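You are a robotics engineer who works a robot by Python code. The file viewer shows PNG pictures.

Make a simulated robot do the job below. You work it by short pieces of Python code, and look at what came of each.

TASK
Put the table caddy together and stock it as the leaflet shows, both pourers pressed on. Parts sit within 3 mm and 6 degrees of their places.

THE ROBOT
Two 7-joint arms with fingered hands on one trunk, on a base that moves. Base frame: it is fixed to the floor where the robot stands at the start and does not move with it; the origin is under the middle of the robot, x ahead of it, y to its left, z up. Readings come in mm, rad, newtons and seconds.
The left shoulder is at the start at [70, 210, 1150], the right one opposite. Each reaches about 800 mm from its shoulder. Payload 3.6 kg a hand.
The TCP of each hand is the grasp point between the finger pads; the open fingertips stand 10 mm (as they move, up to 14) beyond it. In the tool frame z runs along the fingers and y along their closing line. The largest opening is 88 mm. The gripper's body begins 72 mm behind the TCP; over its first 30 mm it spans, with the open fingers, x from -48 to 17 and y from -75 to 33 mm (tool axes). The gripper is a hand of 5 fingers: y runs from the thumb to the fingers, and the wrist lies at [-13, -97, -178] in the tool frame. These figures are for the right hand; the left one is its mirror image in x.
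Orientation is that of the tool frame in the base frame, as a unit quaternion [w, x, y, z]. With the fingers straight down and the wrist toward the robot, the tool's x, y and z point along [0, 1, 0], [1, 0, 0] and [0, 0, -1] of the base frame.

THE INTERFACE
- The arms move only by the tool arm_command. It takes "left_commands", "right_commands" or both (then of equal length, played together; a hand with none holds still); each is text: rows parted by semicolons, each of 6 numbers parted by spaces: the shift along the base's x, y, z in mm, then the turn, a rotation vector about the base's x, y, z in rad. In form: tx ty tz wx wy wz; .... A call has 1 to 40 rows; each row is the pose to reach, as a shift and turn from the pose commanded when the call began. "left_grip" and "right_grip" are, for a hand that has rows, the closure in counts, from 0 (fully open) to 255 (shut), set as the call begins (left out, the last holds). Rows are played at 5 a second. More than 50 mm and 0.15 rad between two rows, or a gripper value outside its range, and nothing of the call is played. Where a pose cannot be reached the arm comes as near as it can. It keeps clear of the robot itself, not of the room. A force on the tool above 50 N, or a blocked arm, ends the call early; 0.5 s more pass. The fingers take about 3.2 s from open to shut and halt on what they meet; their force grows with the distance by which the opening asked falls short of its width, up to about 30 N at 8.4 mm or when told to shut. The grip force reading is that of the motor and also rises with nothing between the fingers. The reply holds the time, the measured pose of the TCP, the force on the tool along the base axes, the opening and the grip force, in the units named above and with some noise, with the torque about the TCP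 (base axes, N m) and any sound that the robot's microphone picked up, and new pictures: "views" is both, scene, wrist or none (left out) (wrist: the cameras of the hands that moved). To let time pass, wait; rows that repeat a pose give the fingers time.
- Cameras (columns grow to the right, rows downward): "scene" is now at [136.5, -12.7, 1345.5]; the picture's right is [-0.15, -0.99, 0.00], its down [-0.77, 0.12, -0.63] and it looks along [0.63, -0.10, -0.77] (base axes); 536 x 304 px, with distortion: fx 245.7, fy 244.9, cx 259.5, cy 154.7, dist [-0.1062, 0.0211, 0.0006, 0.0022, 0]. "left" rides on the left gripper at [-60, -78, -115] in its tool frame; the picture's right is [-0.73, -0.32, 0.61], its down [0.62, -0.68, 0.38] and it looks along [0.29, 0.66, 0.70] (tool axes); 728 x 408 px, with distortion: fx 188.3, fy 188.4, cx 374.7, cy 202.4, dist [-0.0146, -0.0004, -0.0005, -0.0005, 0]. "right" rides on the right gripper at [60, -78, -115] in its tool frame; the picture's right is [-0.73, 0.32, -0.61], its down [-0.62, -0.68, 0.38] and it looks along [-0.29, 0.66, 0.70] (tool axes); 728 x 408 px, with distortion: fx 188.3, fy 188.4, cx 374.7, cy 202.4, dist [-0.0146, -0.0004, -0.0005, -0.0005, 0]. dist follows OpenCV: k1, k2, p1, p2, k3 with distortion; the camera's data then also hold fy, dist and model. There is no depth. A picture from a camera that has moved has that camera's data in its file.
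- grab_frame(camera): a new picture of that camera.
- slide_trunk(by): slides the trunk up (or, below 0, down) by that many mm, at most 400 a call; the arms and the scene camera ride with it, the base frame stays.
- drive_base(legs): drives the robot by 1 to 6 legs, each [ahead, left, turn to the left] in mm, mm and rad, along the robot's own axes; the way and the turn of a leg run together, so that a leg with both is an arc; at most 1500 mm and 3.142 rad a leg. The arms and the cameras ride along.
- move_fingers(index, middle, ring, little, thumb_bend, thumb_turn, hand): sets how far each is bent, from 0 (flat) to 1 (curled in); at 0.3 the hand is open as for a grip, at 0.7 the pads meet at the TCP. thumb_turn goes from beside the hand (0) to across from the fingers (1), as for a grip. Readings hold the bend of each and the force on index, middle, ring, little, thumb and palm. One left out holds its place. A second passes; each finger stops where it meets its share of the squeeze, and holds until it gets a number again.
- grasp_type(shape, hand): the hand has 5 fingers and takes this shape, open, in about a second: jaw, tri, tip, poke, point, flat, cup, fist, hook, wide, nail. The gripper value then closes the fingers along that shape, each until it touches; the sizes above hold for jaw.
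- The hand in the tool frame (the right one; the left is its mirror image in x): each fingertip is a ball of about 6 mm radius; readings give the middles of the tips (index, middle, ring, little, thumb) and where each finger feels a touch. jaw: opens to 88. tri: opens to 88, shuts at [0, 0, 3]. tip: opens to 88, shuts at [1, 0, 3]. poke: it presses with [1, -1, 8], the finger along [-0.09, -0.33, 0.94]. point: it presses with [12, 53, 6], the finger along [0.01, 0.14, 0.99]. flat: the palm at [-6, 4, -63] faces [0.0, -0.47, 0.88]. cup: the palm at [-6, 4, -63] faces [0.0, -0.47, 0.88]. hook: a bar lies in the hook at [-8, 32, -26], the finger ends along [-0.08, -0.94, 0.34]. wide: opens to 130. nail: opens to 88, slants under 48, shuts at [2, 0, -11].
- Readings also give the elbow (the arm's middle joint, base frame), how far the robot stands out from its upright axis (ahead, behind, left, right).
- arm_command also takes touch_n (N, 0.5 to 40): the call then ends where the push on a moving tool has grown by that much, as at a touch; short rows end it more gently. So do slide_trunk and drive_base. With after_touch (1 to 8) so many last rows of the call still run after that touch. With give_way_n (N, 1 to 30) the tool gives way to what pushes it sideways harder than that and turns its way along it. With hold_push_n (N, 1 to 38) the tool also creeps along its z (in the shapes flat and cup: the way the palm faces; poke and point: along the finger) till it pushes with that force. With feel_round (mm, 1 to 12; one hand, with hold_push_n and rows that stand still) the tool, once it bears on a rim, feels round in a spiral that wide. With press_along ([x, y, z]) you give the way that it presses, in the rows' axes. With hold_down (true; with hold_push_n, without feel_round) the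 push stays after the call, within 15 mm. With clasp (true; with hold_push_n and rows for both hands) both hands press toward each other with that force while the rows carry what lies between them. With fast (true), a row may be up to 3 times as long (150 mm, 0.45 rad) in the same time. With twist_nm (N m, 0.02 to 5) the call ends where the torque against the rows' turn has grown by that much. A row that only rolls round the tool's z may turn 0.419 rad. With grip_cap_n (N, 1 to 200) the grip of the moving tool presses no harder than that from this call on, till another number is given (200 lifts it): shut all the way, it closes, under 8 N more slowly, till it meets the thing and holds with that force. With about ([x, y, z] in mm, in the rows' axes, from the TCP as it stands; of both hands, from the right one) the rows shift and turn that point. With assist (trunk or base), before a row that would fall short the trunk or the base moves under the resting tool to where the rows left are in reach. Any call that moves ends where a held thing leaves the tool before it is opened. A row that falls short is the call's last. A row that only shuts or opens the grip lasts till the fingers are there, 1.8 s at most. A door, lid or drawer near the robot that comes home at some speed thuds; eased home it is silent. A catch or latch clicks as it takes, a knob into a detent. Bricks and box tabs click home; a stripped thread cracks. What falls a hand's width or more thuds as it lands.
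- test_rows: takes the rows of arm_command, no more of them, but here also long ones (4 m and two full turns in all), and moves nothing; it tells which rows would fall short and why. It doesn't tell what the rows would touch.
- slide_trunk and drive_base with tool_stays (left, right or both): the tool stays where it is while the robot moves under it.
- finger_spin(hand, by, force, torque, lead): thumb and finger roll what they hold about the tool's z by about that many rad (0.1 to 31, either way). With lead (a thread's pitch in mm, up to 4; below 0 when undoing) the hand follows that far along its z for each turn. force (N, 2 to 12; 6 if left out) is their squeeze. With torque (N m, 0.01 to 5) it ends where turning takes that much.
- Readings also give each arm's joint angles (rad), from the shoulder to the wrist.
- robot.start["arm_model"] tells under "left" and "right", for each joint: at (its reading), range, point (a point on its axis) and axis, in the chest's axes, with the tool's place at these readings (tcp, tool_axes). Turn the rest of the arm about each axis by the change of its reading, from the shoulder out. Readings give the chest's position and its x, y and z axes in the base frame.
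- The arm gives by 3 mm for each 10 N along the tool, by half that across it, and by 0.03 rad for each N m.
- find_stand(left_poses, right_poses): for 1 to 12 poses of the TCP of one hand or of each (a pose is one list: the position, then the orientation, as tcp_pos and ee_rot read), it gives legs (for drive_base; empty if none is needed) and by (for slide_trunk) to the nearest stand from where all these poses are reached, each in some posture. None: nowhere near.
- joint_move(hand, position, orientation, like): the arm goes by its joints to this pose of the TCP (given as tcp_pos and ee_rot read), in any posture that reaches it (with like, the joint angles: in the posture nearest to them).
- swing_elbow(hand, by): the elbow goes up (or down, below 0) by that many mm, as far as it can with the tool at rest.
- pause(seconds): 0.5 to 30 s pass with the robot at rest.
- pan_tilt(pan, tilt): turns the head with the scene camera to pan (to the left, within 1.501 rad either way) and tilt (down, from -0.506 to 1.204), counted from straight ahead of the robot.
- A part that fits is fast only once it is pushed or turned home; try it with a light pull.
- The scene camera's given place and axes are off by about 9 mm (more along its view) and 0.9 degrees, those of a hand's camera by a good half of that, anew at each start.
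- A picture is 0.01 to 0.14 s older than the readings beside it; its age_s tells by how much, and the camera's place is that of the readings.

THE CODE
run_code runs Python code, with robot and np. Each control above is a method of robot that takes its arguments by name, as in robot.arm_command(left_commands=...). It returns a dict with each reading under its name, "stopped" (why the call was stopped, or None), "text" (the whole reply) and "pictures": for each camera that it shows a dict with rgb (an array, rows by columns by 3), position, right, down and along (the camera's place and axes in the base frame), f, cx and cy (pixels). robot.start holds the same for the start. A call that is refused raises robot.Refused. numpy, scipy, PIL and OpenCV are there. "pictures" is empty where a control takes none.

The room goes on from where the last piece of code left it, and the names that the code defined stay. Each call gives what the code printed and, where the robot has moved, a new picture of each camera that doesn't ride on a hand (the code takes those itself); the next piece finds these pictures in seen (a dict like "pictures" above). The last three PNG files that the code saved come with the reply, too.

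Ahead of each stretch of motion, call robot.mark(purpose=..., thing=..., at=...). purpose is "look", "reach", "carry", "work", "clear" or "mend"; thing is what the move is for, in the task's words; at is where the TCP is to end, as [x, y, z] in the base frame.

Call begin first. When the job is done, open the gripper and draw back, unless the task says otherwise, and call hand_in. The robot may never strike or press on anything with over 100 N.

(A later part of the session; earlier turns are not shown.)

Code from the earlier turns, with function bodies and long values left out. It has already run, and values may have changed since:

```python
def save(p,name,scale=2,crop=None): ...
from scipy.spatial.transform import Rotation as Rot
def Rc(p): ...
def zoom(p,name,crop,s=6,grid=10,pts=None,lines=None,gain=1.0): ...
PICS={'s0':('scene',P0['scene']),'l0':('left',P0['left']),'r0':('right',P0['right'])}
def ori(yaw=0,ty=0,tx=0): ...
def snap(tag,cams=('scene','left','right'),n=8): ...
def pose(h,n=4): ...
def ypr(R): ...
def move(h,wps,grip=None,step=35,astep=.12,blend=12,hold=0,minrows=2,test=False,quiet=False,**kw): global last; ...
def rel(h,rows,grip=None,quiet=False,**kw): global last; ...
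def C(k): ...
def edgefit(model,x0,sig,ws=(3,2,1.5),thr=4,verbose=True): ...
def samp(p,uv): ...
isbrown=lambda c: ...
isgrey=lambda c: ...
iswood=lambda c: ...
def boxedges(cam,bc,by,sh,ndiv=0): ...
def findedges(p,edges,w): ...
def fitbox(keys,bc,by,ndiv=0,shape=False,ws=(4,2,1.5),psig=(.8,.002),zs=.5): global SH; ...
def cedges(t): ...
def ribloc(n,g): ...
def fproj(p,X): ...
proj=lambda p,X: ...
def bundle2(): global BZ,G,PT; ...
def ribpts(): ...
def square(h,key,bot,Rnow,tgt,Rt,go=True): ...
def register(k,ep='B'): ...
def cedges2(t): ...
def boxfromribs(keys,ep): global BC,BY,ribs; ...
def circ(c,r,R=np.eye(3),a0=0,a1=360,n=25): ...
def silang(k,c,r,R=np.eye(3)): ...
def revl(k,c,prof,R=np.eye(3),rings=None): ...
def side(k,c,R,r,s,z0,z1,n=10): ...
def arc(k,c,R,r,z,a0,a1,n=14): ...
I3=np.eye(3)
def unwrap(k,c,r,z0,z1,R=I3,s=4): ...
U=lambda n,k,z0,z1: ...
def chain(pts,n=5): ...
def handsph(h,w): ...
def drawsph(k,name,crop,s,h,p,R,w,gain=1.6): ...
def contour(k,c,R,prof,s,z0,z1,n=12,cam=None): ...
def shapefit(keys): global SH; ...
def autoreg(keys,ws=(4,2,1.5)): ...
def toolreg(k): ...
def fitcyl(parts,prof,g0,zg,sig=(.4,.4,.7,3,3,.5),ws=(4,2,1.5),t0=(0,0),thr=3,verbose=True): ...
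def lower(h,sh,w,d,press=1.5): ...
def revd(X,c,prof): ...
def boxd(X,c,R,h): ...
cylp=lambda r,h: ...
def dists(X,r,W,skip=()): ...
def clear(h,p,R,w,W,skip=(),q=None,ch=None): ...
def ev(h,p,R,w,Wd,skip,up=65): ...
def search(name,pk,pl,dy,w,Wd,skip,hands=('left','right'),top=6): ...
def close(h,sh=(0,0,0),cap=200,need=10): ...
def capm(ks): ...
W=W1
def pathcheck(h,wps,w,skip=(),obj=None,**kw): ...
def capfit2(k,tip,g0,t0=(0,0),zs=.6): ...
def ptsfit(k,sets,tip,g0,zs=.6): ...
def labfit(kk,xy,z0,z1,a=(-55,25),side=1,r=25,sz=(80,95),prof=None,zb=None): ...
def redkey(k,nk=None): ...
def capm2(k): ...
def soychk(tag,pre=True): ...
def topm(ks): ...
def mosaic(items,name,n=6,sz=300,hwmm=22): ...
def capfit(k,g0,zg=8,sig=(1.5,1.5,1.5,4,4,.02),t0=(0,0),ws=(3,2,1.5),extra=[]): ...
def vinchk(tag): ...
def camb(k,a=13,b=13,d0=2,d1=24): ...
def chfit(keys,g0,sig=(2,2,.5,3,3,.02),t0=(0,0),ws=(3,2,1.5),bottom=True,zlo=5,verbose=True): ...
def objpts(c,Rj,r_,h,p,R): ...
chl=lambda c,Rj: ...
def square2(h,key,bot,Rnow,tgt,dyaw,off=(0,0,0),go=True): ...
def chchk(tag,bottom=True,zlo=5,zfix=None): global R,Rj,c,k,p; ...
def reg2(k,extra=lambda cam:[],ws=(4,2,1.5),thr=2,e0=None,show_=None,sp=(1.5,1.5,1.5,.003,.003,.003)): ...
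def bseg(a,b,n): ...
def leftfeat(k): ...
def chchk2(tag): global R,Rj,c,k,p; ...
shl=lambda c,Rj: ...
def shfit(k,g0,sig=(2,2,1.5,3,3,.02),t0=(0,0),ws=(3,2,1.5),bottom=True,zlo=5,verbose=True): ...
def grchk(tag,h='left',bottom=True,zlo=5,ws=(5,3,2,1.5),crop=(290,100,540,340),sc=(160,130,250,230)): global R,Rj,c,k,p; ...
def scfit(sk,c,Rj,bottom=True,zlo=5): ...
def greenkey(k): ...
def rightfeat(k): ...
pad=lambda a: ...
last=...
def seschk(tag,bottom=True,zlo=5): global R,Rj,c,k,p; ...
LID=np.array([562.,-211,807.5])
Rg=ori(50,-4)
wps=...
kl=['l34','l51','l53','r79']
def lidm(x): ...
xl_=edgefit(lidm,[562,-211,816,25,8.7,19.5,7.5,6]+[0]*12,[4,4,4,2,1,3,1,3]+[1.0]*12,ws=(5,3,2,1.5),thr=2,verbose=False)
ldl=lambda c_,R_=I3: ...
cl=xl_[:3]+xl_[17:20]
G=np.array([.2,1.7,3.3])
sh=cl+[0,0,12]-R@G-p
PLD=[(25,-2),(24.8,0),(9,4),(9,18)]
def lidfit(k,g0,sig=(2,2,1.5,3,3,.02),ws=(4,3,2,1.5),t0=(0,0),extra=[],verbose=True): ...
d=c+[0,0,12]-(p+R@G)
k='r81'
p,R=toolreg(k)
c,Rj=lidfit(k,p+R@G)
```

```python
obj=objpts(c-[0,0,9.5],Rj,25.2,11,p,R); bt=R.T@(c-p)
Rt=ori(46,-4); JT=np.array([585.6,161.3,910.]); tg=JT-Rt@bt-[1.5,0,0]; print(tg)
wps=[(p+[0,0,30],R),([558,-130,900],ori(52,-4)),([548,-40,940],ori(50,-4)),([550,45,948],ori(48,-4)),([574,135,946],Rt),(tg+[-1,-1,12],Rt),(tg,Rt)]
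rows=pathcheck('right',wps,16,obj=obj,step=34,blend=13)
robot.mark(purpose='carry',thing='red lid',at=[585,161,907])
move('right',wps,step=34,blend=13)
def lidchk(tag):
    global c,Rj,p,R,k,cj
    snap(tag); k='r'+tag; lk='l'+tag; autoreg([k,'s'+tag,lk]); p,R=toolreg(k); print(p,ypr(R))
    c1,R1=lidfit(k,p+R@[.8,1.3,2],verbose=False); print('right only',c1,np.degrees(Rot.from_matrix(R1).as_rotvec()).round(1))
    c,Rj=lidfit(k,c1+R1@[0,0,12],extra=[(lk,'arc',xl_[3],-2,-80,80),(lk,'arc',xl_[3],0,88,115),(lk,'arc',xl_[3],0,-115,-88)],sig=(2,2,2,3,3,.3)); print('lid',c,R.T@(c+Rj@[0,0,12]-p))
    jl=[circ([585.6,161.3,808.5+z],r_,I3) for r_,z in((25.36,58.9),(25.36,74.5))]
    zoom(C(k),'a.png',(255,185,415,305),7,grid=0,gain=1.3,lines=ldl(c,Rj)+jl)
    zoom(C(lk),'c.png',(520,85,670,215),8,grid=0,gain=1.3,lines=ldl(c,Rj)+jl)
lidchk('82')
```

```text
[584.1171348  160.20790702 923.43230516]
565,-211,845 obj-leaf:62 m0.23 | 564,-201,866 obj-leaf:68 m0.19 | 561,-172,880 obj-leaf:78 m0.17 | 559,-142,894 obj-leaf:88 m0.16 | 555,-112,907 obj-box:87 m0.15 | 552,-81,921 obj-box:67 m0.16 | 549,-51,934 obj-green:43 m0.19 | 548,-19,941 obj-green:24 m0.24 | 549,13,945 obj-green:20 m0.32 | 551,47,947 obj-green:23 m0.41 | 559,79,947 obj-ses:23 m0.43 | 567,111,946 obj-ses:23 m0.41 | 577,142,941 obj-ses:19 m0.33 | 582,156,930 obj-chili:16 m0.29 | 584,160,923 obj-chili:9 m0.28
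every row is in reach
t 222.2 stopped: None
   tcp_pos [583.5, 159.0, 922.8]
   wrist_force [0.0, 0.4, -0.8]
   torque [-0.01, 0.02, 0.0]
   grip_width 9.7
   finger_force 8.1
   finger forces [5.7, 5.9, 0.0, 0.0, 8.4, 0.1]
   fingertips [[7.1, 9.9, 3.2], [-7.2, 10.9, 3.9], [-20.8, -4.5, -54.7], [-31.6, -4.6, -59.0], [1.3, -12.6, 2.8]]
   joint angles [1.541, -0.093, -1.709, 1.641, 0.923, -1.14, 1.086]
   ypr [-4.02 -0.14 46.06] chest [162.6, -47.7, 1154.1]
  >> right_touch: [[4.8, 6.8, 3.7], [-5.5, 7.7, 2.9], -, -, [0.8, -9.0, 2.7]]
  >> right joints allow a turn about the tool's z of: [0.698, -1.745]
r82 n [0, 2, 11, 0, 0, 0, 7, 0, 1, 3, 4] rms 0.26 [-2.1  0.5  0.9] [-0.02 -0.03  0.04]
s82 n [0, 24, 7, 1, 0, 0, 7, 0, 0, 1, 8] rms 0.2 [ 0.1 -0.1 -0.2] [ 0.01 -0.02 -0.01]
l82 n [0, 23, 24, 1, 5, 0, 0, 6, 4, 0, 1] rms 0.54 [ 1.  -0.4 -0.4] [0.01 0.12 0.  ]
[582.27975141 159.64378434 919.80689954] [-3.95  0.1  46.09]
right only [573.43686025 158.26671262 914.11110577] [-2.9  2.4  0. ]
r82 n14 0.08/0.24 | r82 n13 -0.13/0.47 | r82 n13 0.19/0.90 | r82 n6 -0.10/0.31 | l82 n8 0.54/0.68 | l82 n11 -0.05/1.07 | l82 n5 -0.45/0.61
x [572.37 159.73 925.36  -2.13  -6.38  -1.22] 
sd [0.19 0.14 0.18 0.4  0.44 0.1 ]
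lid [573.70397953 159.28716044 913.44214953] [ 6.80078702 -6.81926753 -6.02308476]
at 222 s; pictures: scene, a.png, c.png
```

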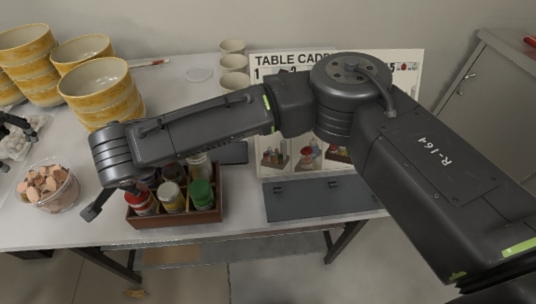

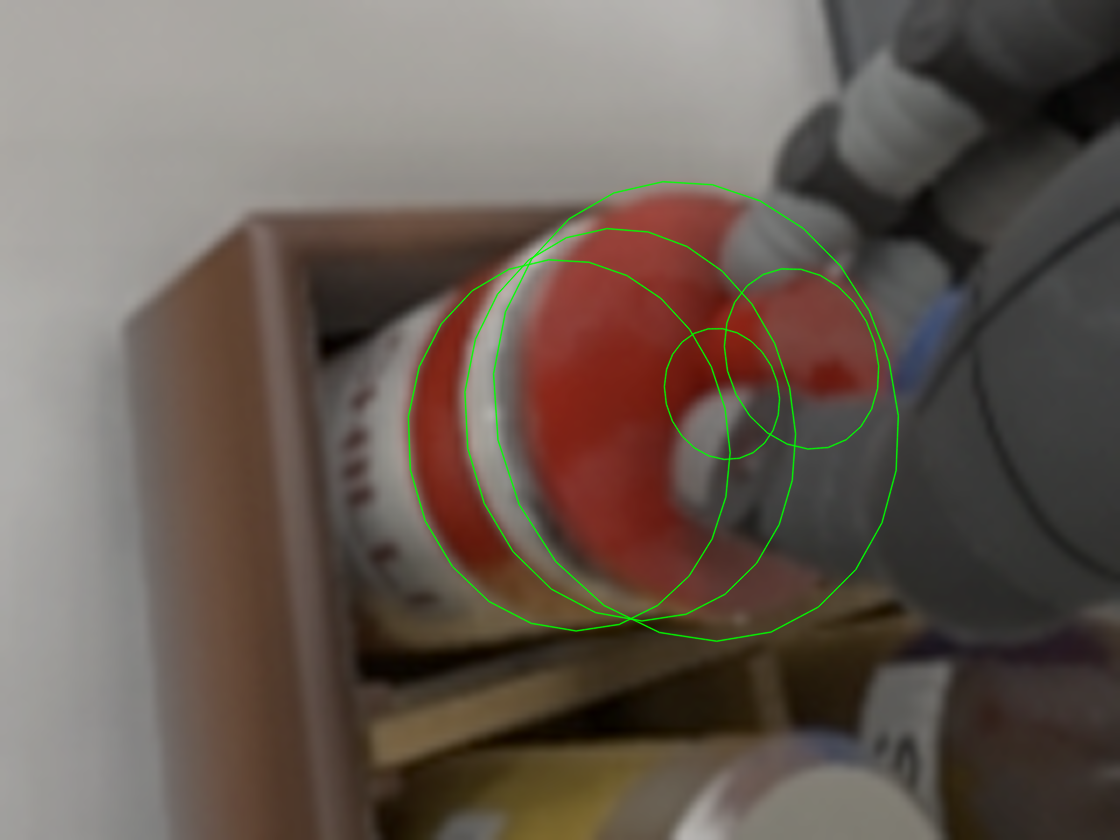

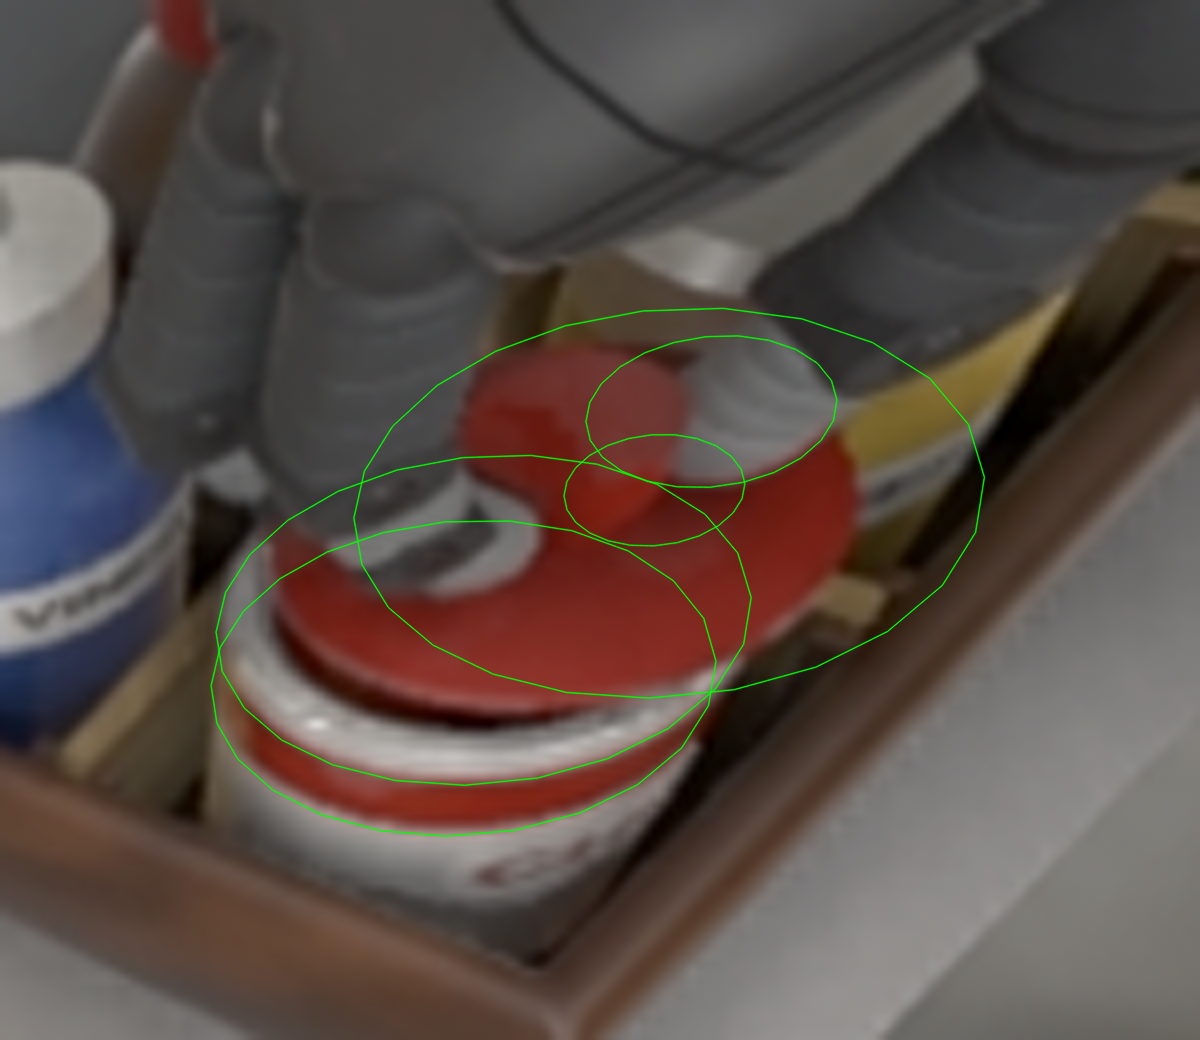

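```python
def jarfit(k,lk):
    return edgefit(lambda x:[arc(k,x[:3],I3,x[3],z,-70,25) for z in(58.9,74.5)]+[arc(lk,x[:3],I3,x[3],z,-55,60) for z in(58.9,74.5)]+[contour(k,x[:3],I3,np.array(cylp(x[3],80)),s,40,72,8,C(k)['position']) for s in(1,-1)]+[contour(lk,x[:3],I3,np.array(cylp(x[3],80)),s,48,70,8,C(lk)['position']) for s in(1,-1)],[585.6,161.3,809,25.2],[2,2,2,.2],ws=(2,1.5,1.5),thr=2)
def lidfit2(k,lk,g0,ws=(3,2,1.5,1.5)):
    kr,lr=redkey(k),redkey(lk)
    parts=[(kr,'arc',24.8,0,-120,-88),(kr,'arc',24.8,-2,-75,70),(kr,'arc',9,18,-170,-100),(lr,'arc',24.8,-2,30,80),(lr,'arc',24.8,0,88,115),(lr,'arc',24.8,0,-100,-85),(lk,'arc',24.8,-2,-55,0),(lr,'arc',9,18,-150,-80),(lr,'arc',9,18,85,120)]
    return fitcyl(parts,PLD,g0,12,sig=(2,2,2,3,3,.2),ws=ws,thr=2)
lk='l82'; cj=jarfit(k,lk)
c,Rj=lidfit2(k,lk,p+R@[.8,1.3,2]+[0,0,.5],ws=(4,3,2,1.5)); print('lid',c,R.T@(c+Rj@[0,0,12]-p))
jl=[circ(cj[:3]+[0,0,z],cj[3],I3) for z in(58.9,74.5)]
zoom(C(k),'a.png',(285,195,415,295),9,grid=0,gain=1.3,lines=ldl(c,Rj)[:2]+jl)
zoom(C(lk),'c.png',(530,110,650,205),9,grid=0,gain=1.3,lines=ldl(c,Rj)[:2]+jl)
```

```text
r82 n13 -0.06/0.30 | r82 n14 -0.54/0.17 | l82 n14 0.46/0.15 | l82 n14 0.27/0.17 | r82 n8 0.19/0.12 | r82 n7 0.28/0.62 | l82 n7 0.49/0.80 | l82 n8 0.29/0.62
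x [584.52 161.84 810.99  25.12] 
sd [0.11 0.1  0.33 0.08]
r82R n14 0.01/0.19 | r82R n14 -0.81/0.61 | r82R n14 -0.05/0.13 | l82R n14 0.20/0.17 | l82R n14 0.13/0.29 | l82R n14 0.23/0.26 | l82 n14 -0.06/0.07 | l82R n14 -0.87/0.90 | l82R n14 0.01/0.29
x [581.82 160.26 917.78  -0.37   1.48   0.29] 
sd [0.09 0.1  0.12 0.42 0.4  0.05]
lid [581.51052764 160.18510361 905.78661673] [0.89899291 0.1309508  1.96704296]
at 222 s; pictures: a.png, c.png
```

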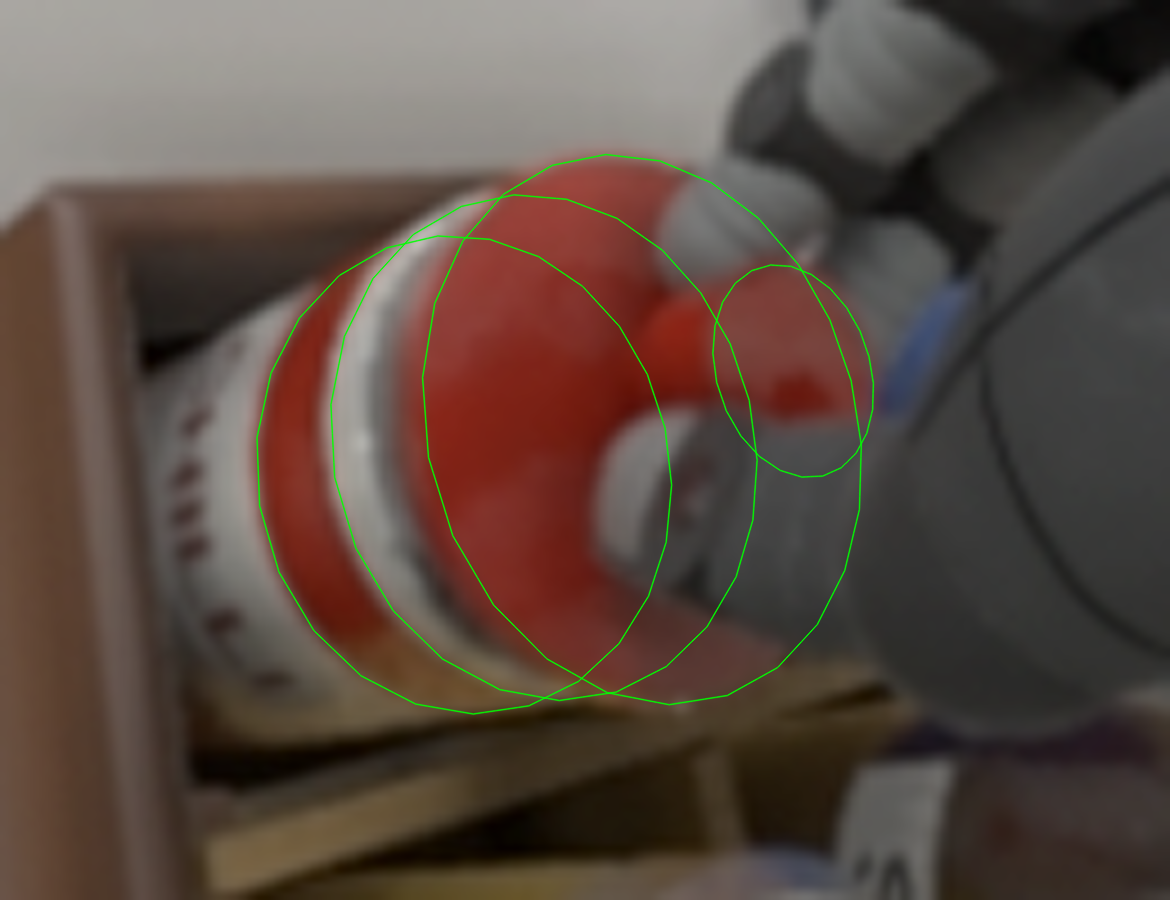

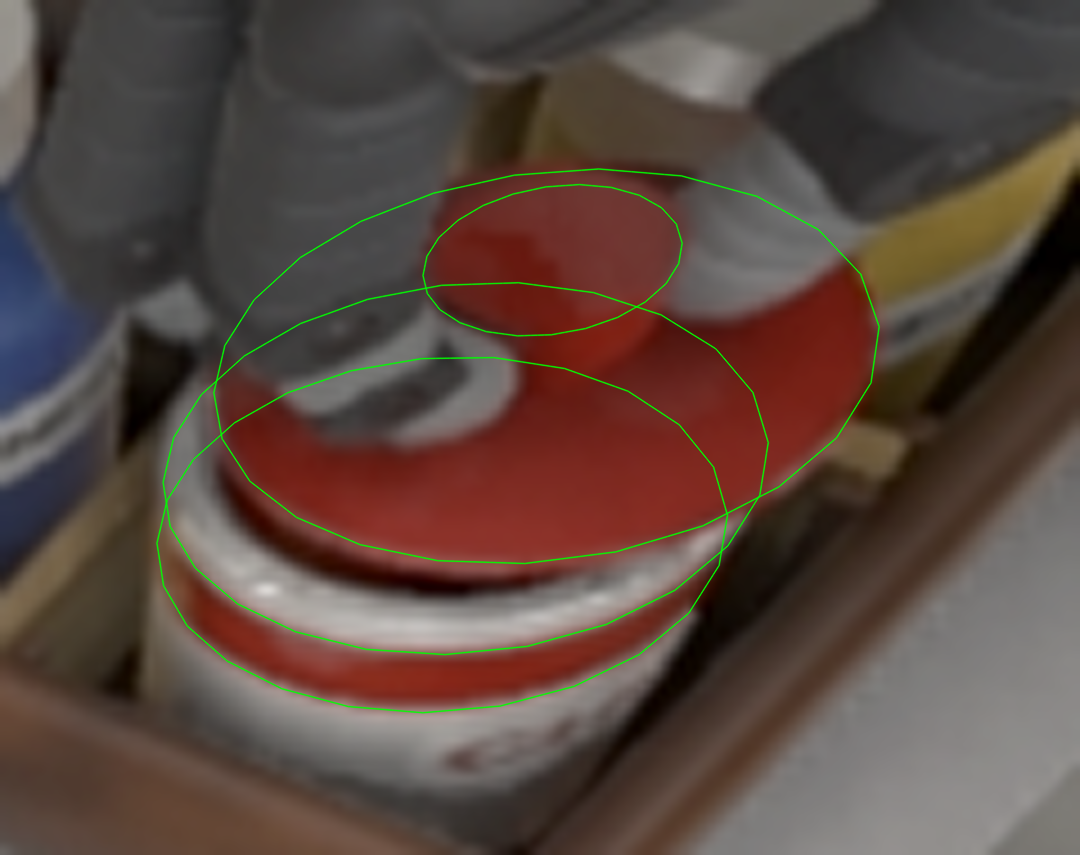

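```python
w=np.radians([.4,-1.0,0])
rel('right',[[2,1,-.5,*(w*.6)],[3.1,1.5,-1.5,*w]],quiet=True); print(last['right_wrist_force'])
def lidchk(tag,ws=(3,2,1.5,1.5)):
    global c,Rj,p,R,k,cj
    snap(tag); k='r'+tag; lk='l'+tag; autoreg([k,'s'+tag,lk]); p,R=toolreg(k); print(p,ypr(R))
    cj=jarfit(k,lk); c,Rj=lidfit2(k,lk,p+R@[.9,.2,1.8],ws=ws); print('lid',c,R.T@(c+Rj@[0,0,12]-p),'off',(c-cj[:3]).round(2))
    jl=[circ(cj[:3]+[0,0,z],cj[3],I3) for z in(58.9,74.5)]
    zoom(C(k),'a.png',(285,195,415,295),9,grid=0,gain=1.3,lines=ldl(c,Rj)[:2]+jl)
    zoom(C(lk),'c.png',(530,110,650,205),9,grid=0,gain=1.3,lines=ldl(c,Rj)[:2]+jl)
lidchk('83')
```

```text
[-0.2, 0.5, -1.0]
r83 n [0, 4, 10, 0, 0, 0, 7, 0, 1, 3, 5] rms 0.26 [-1.5  1.2  1.5] [-0.04 -0.03  0.02]
s83 n [1, 24, 7, 1, 0, 0, 7, 0, 0, 1, 7] rms 0.23 [ 0.1 -0.2 -0.3] [ 0.02 -0.03 -0.01]
l83 n [0, 23, 24, 2, 5, 0, 0, 6, 4, 1, 0] rms 0.52 [ 1.  -0.3 -0.4] [-0.01  0.12 -0.01]
[585.01079672 159.79563473 918.86137713] [-4.39 -0.88 46.1 ]
r83 n13 -0.02/0.40 | r83 n14 -0.65/0.17 | l83 n14 0.43/0.17 | l83 n14 0.27/0.18 | r83 n8 0.04/0.06 | r83 n7 0.57/0.74 | l83 n7 0.65/0.71 | l83 n8 0.26/0.76
x [584.47 161.75 810.55  25.  ] 
sd [0.11 0.1  0.35 0.09]
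r83R n14 0.00/0.21 | r83R n13 -0.68/0.66 | r83R n14 -0.01/0.11 | l83R n14 0.21/0.34 | l83R n14 0.11/0.42 | l83R n13 -0.06/0.51 | l83 n12 0.00/0.43 | l83R n12 -0.33/1.03 | l83R n14 0.13/0.26
x [584.89 160.42 916.41  -0.51   0.19   0.33] 
sd [0.1  0.1  0.13 0.43 0.42 0.06]
lid [584.85087788 160.31689175 904.41069872] [0.70760859 0.33129273 2.40952594] off [ 0.38 -1.44 93.86]
at 223 s; pictures: scene, a.png, c.png
```

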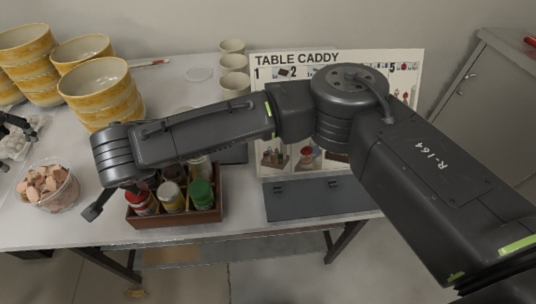

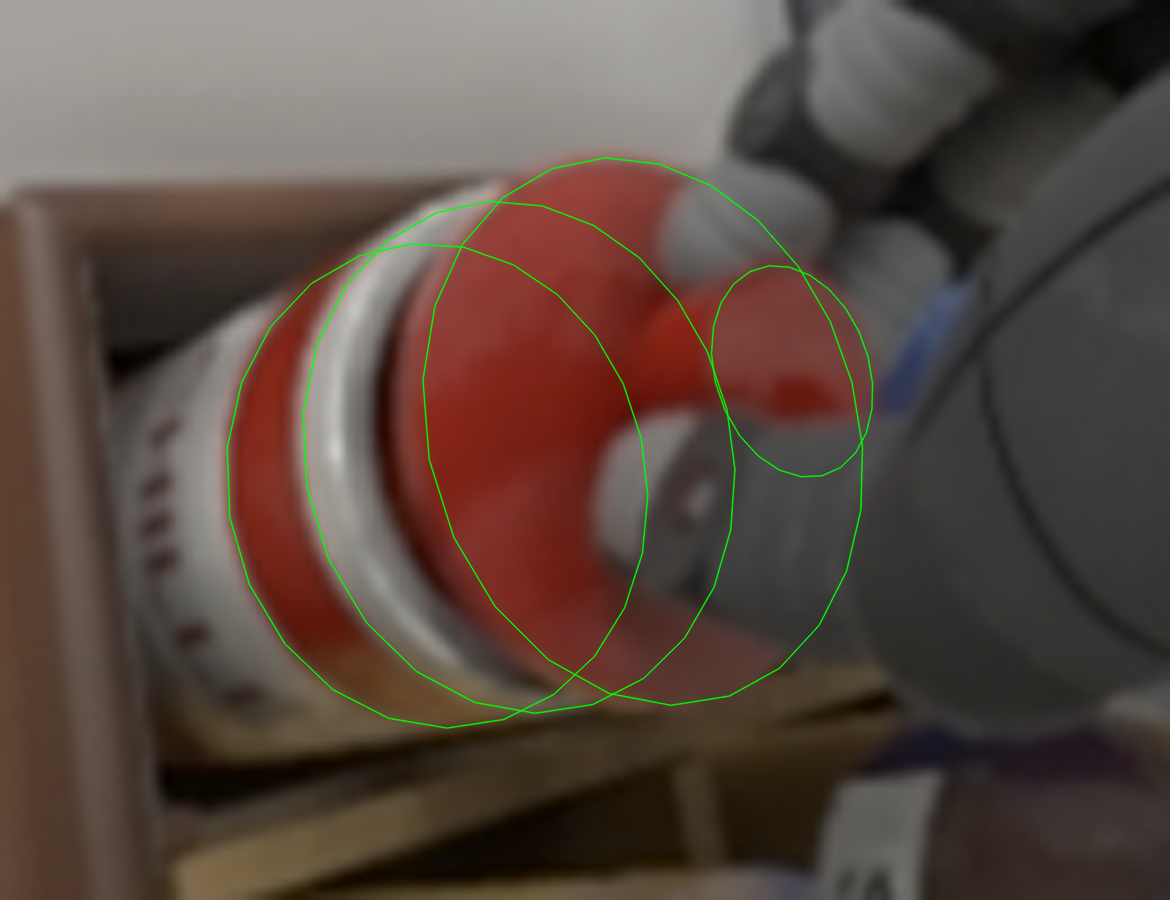

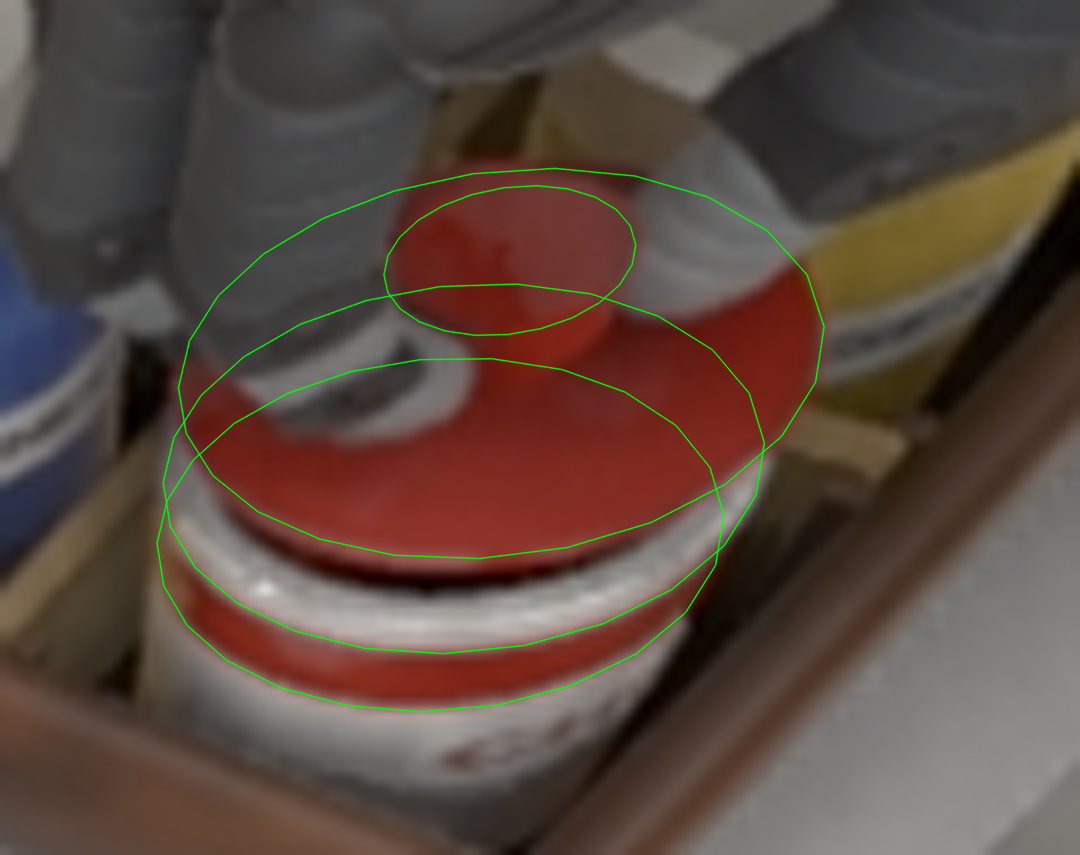

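```python
r=rel('right',[[0,1.3,-.8],[0,1.3,-3],[0,1.3,-5.5],[0,1.3,-8],[0,1.3,-10],[0,1.3,-12],[0,1.3,-14]],touch_n=3)
lidchk('84',ws=(2,1.5,1.5))
zoom(C('l84'),'b.png',(530,110,650,205),9,grid=0,gain=1.3)
```

```text
t 225.3 stopped: stopped in row 7 (right hand): the force on the tool changed by as much as was asked; the commanded pose now lies on the row's line, as far along as the tool got
   tcp_pos [586.8, 161.6, 909.4]
   wrist_force [-0.2, 1.3, -0.4]
   torque [0.0, -0.02, -0.01]
   grip_width 9.7
   finger_force 10.6
   finger forces [5.0, 6.5, 0.0, 0.0, 9.8, 0.0]
   fingertips [[8.1, 10.5, 3.4], [-8.2, 9.8, 2.7], [-20.8, -4.5, -54.7], [-31.6, -4.6, -59.0], [1.3, -12.6, 2.8]]
   joint angles [1.414, -0.091, -1.634, 1.62, 0.815, -1.203, 1.012]
   ypr [-4.38 -0.77 46.19] chest [163.3, -46.8, 1154.5]
  >> right_touch: [[6.0, 8.2, 2.9], [-5.7, 6.9, 2.8], -, -, [-0.2, -8.7, 2.1]]
  >> right joints allow a turn about the tool's z of: [0.698, -1.745]
  >> stopped in row 7 (right hand): the force on the tool changed by as much as was asked; the commanded pose now lies on the row's line, as far along as the tool got
r84 n [0, 4, 10, 0, 0, 0, 7, 0, 1, 4, 5] rms 0.2 [-0.6  0.9  1. ] [-0.01 -0.02 -0.  ]
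s84 n [0, 24, 6, 1, 0, 0, 7, 0, 0, 1, 8] rms 0.2 [ 0.1 -0.1 -0.3] [ 0.01 -0.03 -0.01]
l84 n [0, 23, 23, 1, 5, 0, 0, 6, 3, 1, 0] rms 0.53 [ 0.7 -0.3 -0.5] [ 0.    0.13 -0.01]
[586.46758833 162.33740847 907.85135003] [-4.43 -0.69 46.04]
r84 n14 -0.07/0.26 | r84 n14 -0.46/0.16 | l84 n14 0.49/0.11 | l84 n13 0.32/0.20 | r84 n8 0.13/0.07 | r84 n7 0.14/0.21 | l84 n7 0.20/0.49 | l84 n8 0.31/0.46
x [585.02 162.37 811.11  25.12] 
sd [0.11 0.08 0.28 0.07]
r84R n14 0.03/0.25 | r84R n14 -0.90/0.82 | r84R n14 -0.02/0.24 | l84R n14 0.08/0.22 | l84R n14 -0.06/0.33 | l84R n14 -0.35/0.76 | l84 n14 0.20/0.19 | l84R n14 -0.44/0.71 | l84R n14 0.15/0.23
x [586.23 162.8  906.46  -0.11   0.87   0.16] 
sd [0.1  0.11 0.14 0.46 0.44 0.06]
lid [586.04778677 162.77747843 894.45662811] [0.59780466 0.15177027 1.35597927] off [ 1.03  0.41 83.35]
at 225 s; pictures: scene, a.png, c.png, b.png
```

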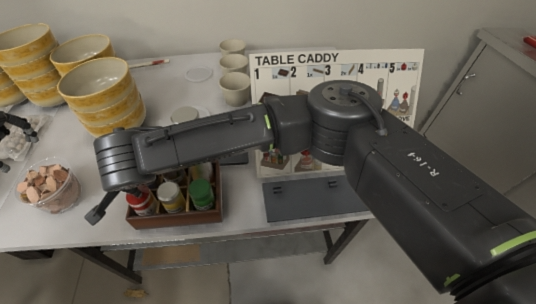

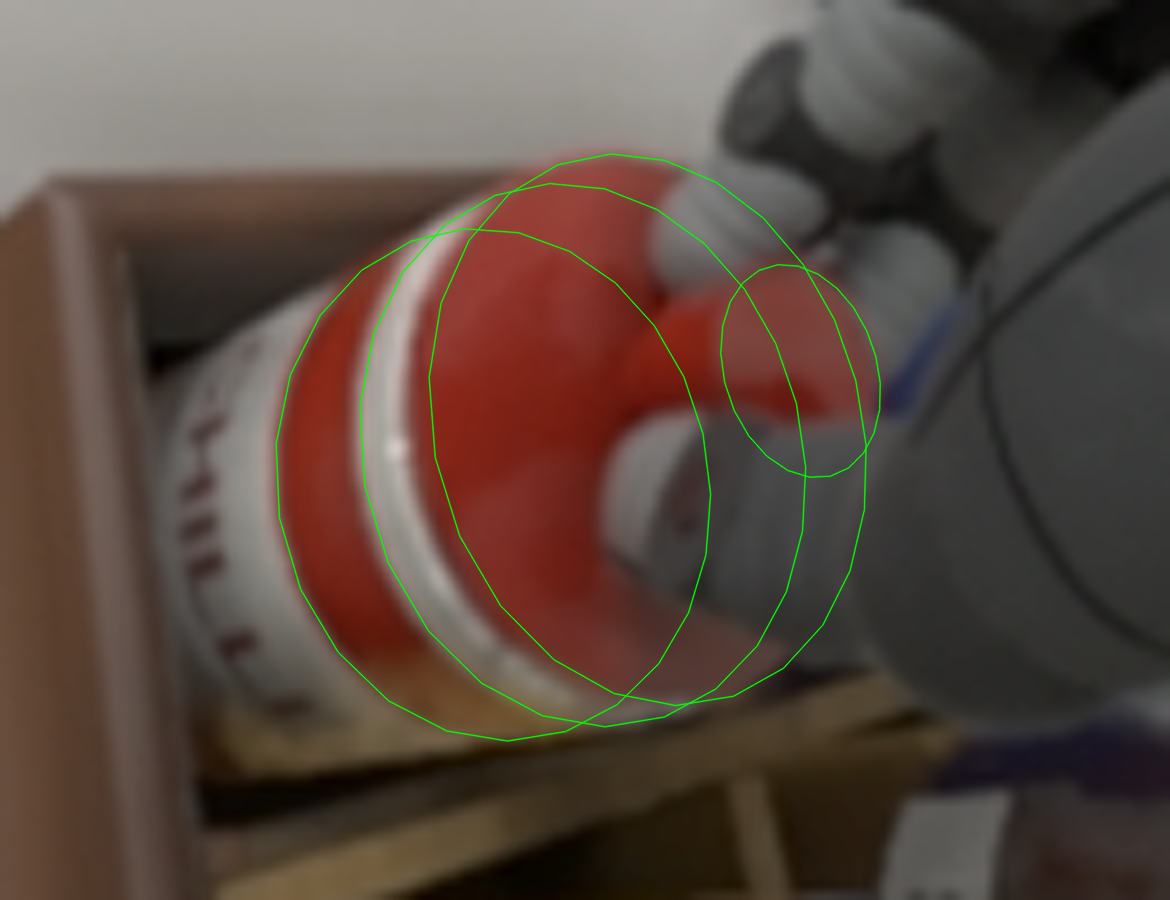

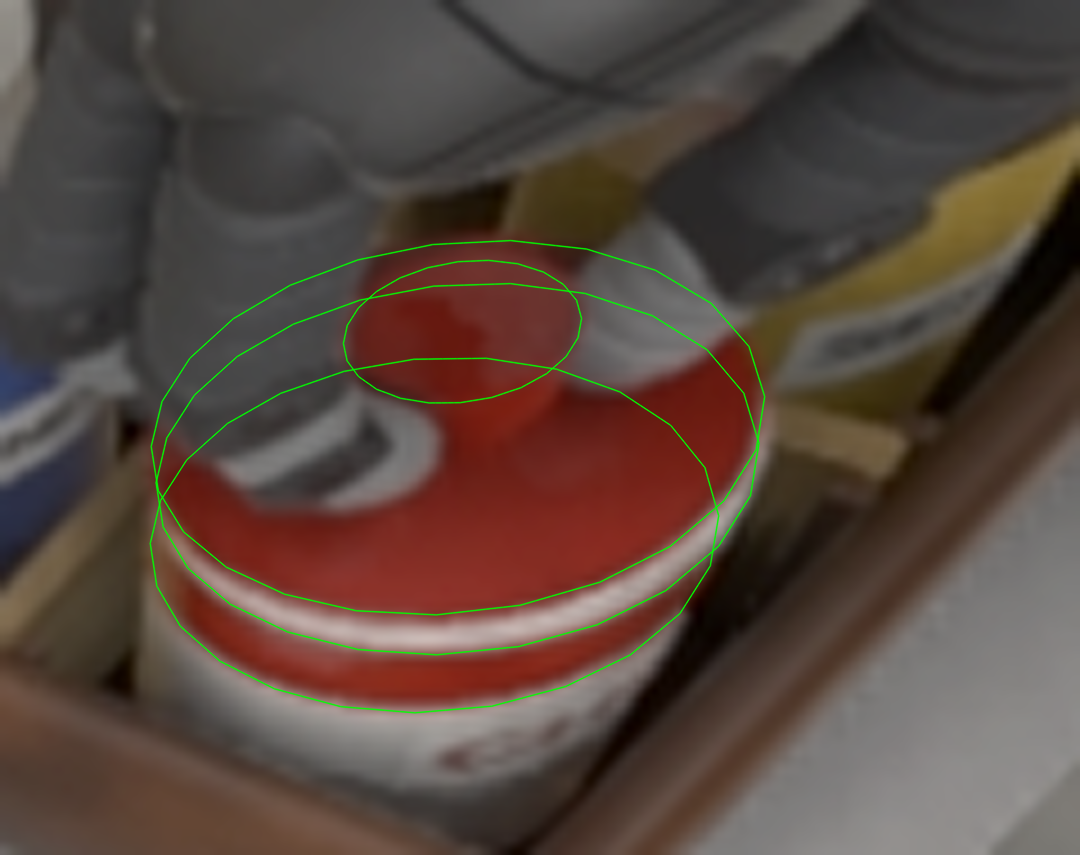

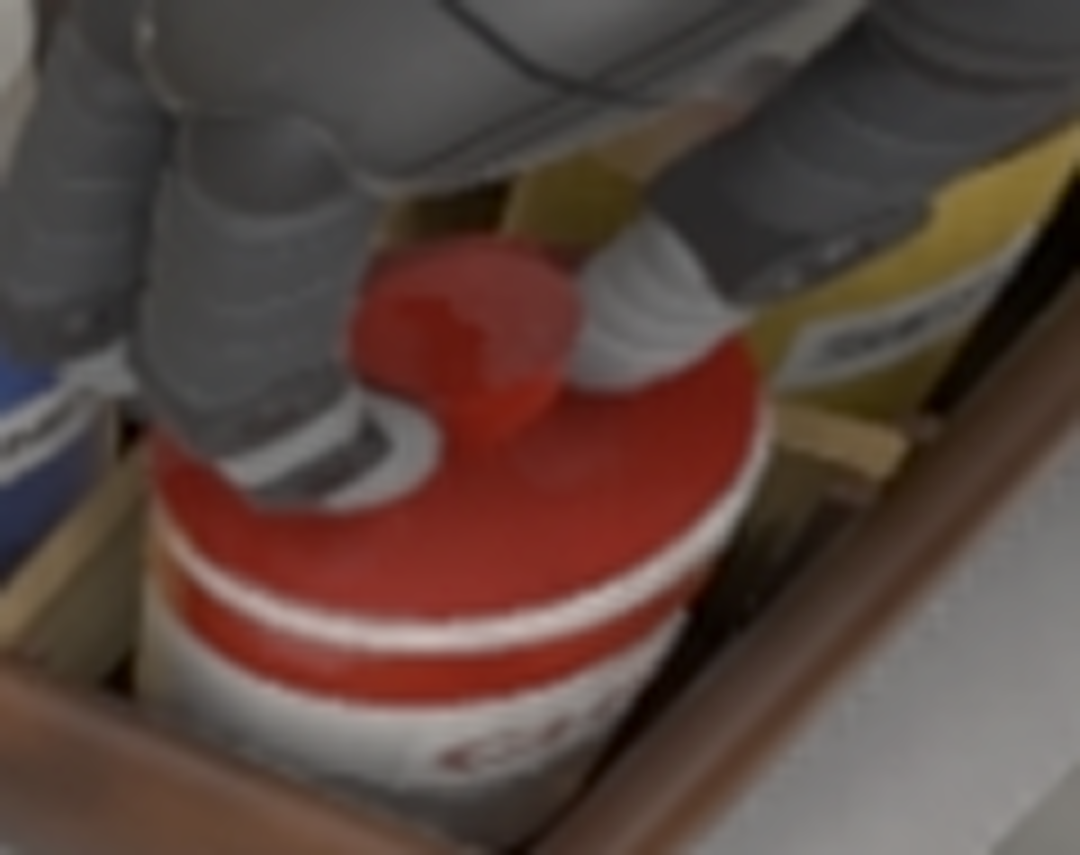

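```python
robot.mark(purpose='clear',thing='red lid',at=[575,-170,975])
r=rel('right',[[0,0,0]],grip=175,quiet=True); print(r['right_grip_width'],r['right_finger forces'])
W['chili']=(np.array([585.6,162,808.5]),[(25.5,0),(25.5,86),(9.5,91),(9.5,106)])
p,R=pose('right')
wps=[(p+[-1,-1,36],R),([556,90,955],ori(48,-4)),([550,0,960],ori(54,-4)),([575,-170,975],ori(65,-2))]
rows=pathcheck('right',wps,28,step=34,blend=11)
if r['right_grip_width']>20:
    move('right',wps,step=34,blend=11)
snap('85'); autoreg(['l85','s85','r85'])
zoom(C('l85'),'a.png',(470,0,728,235),5,grid=0,gain=1.3)
zoom(C('s85'),'b.png',(100,95,260,240),8,grid=0,gain=1.3)
save(PICS['r85'][1],'c.png',2)
```

```text
26.2 [0.0, 0.1, 0.0, 0.1, 0.1, 0.0]
585,162,921 chili:3 m0.27 | 582,155,943 chili:11 m0.29 | 571,126,950 chili:22 m0.37 | 558,95,954 chili:35 m0.43 | 554,62,956 steel:26 m0.44 | 551,28,958 steel:23 m0.37 | 551,-5,960 steel:27 m0.29 | 555,-38,963 steel:42 m0.25 | 560,-72,966 steel:56 m0.22 | 565,-105,969 steel:78 m0.22 | 570,-139,972 steel:104 m0.23 | 573,-160,974 leaf:127 m0.25 | 575,-169,975 leaf:126 m0.26
every row is in reach
t 230.2 stopped: None
   tcp_pos [573.1, -173.1, 976.7]
   wrist_force [0.5, 0.3, -0.2]
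   torque [0.0, 0.01, -0.01]
   grip_width 26.2
   finger_force 0.0
   finger forces [0.1, 0.1, 0.0, 0.0, 0.0, 0.0]
   fingertips [[8.0, 19.3, 2.6], [-7.5, 18.8, 3.7], [-21.3, -7.0, -45.8], [-30.7, -6.4, -52.5], [-0.3, -21.1, 2.6]]
   joint angles [1.634, 1.107, -1.637, 2.269, 1.532, -0.888, 0.031]
   ypr [-1.99 -0.55 65.3 ] chest [162.8, -49.3, 1153.3]
  >> right joints allow a turn about the tool's z of: [2.967, -2.094]
l85 n [0, 23, 23, 4, 5, 0, 0, 6, 14, 4, 3] rms 0.56 [ 1.  -0.2  0. ] [-0.02  0.15 -0.04]
s85 n [2, 24, 8, 1, 0, 0, 7, 0, 0, 3, 11] rms 0.28 [ 0.3 -0.2 -0.3] [ 0.01 -0.01 -0.  ]
r85 n [0, 16, 4, 1, 0, 0, 7, 0, 3, 0, 1] rms 0.44 [-0.1 -0.   0. ] [-0.    0.    0.02]
at 230 s; pictures: scene, a.png, b.png, c.png
```

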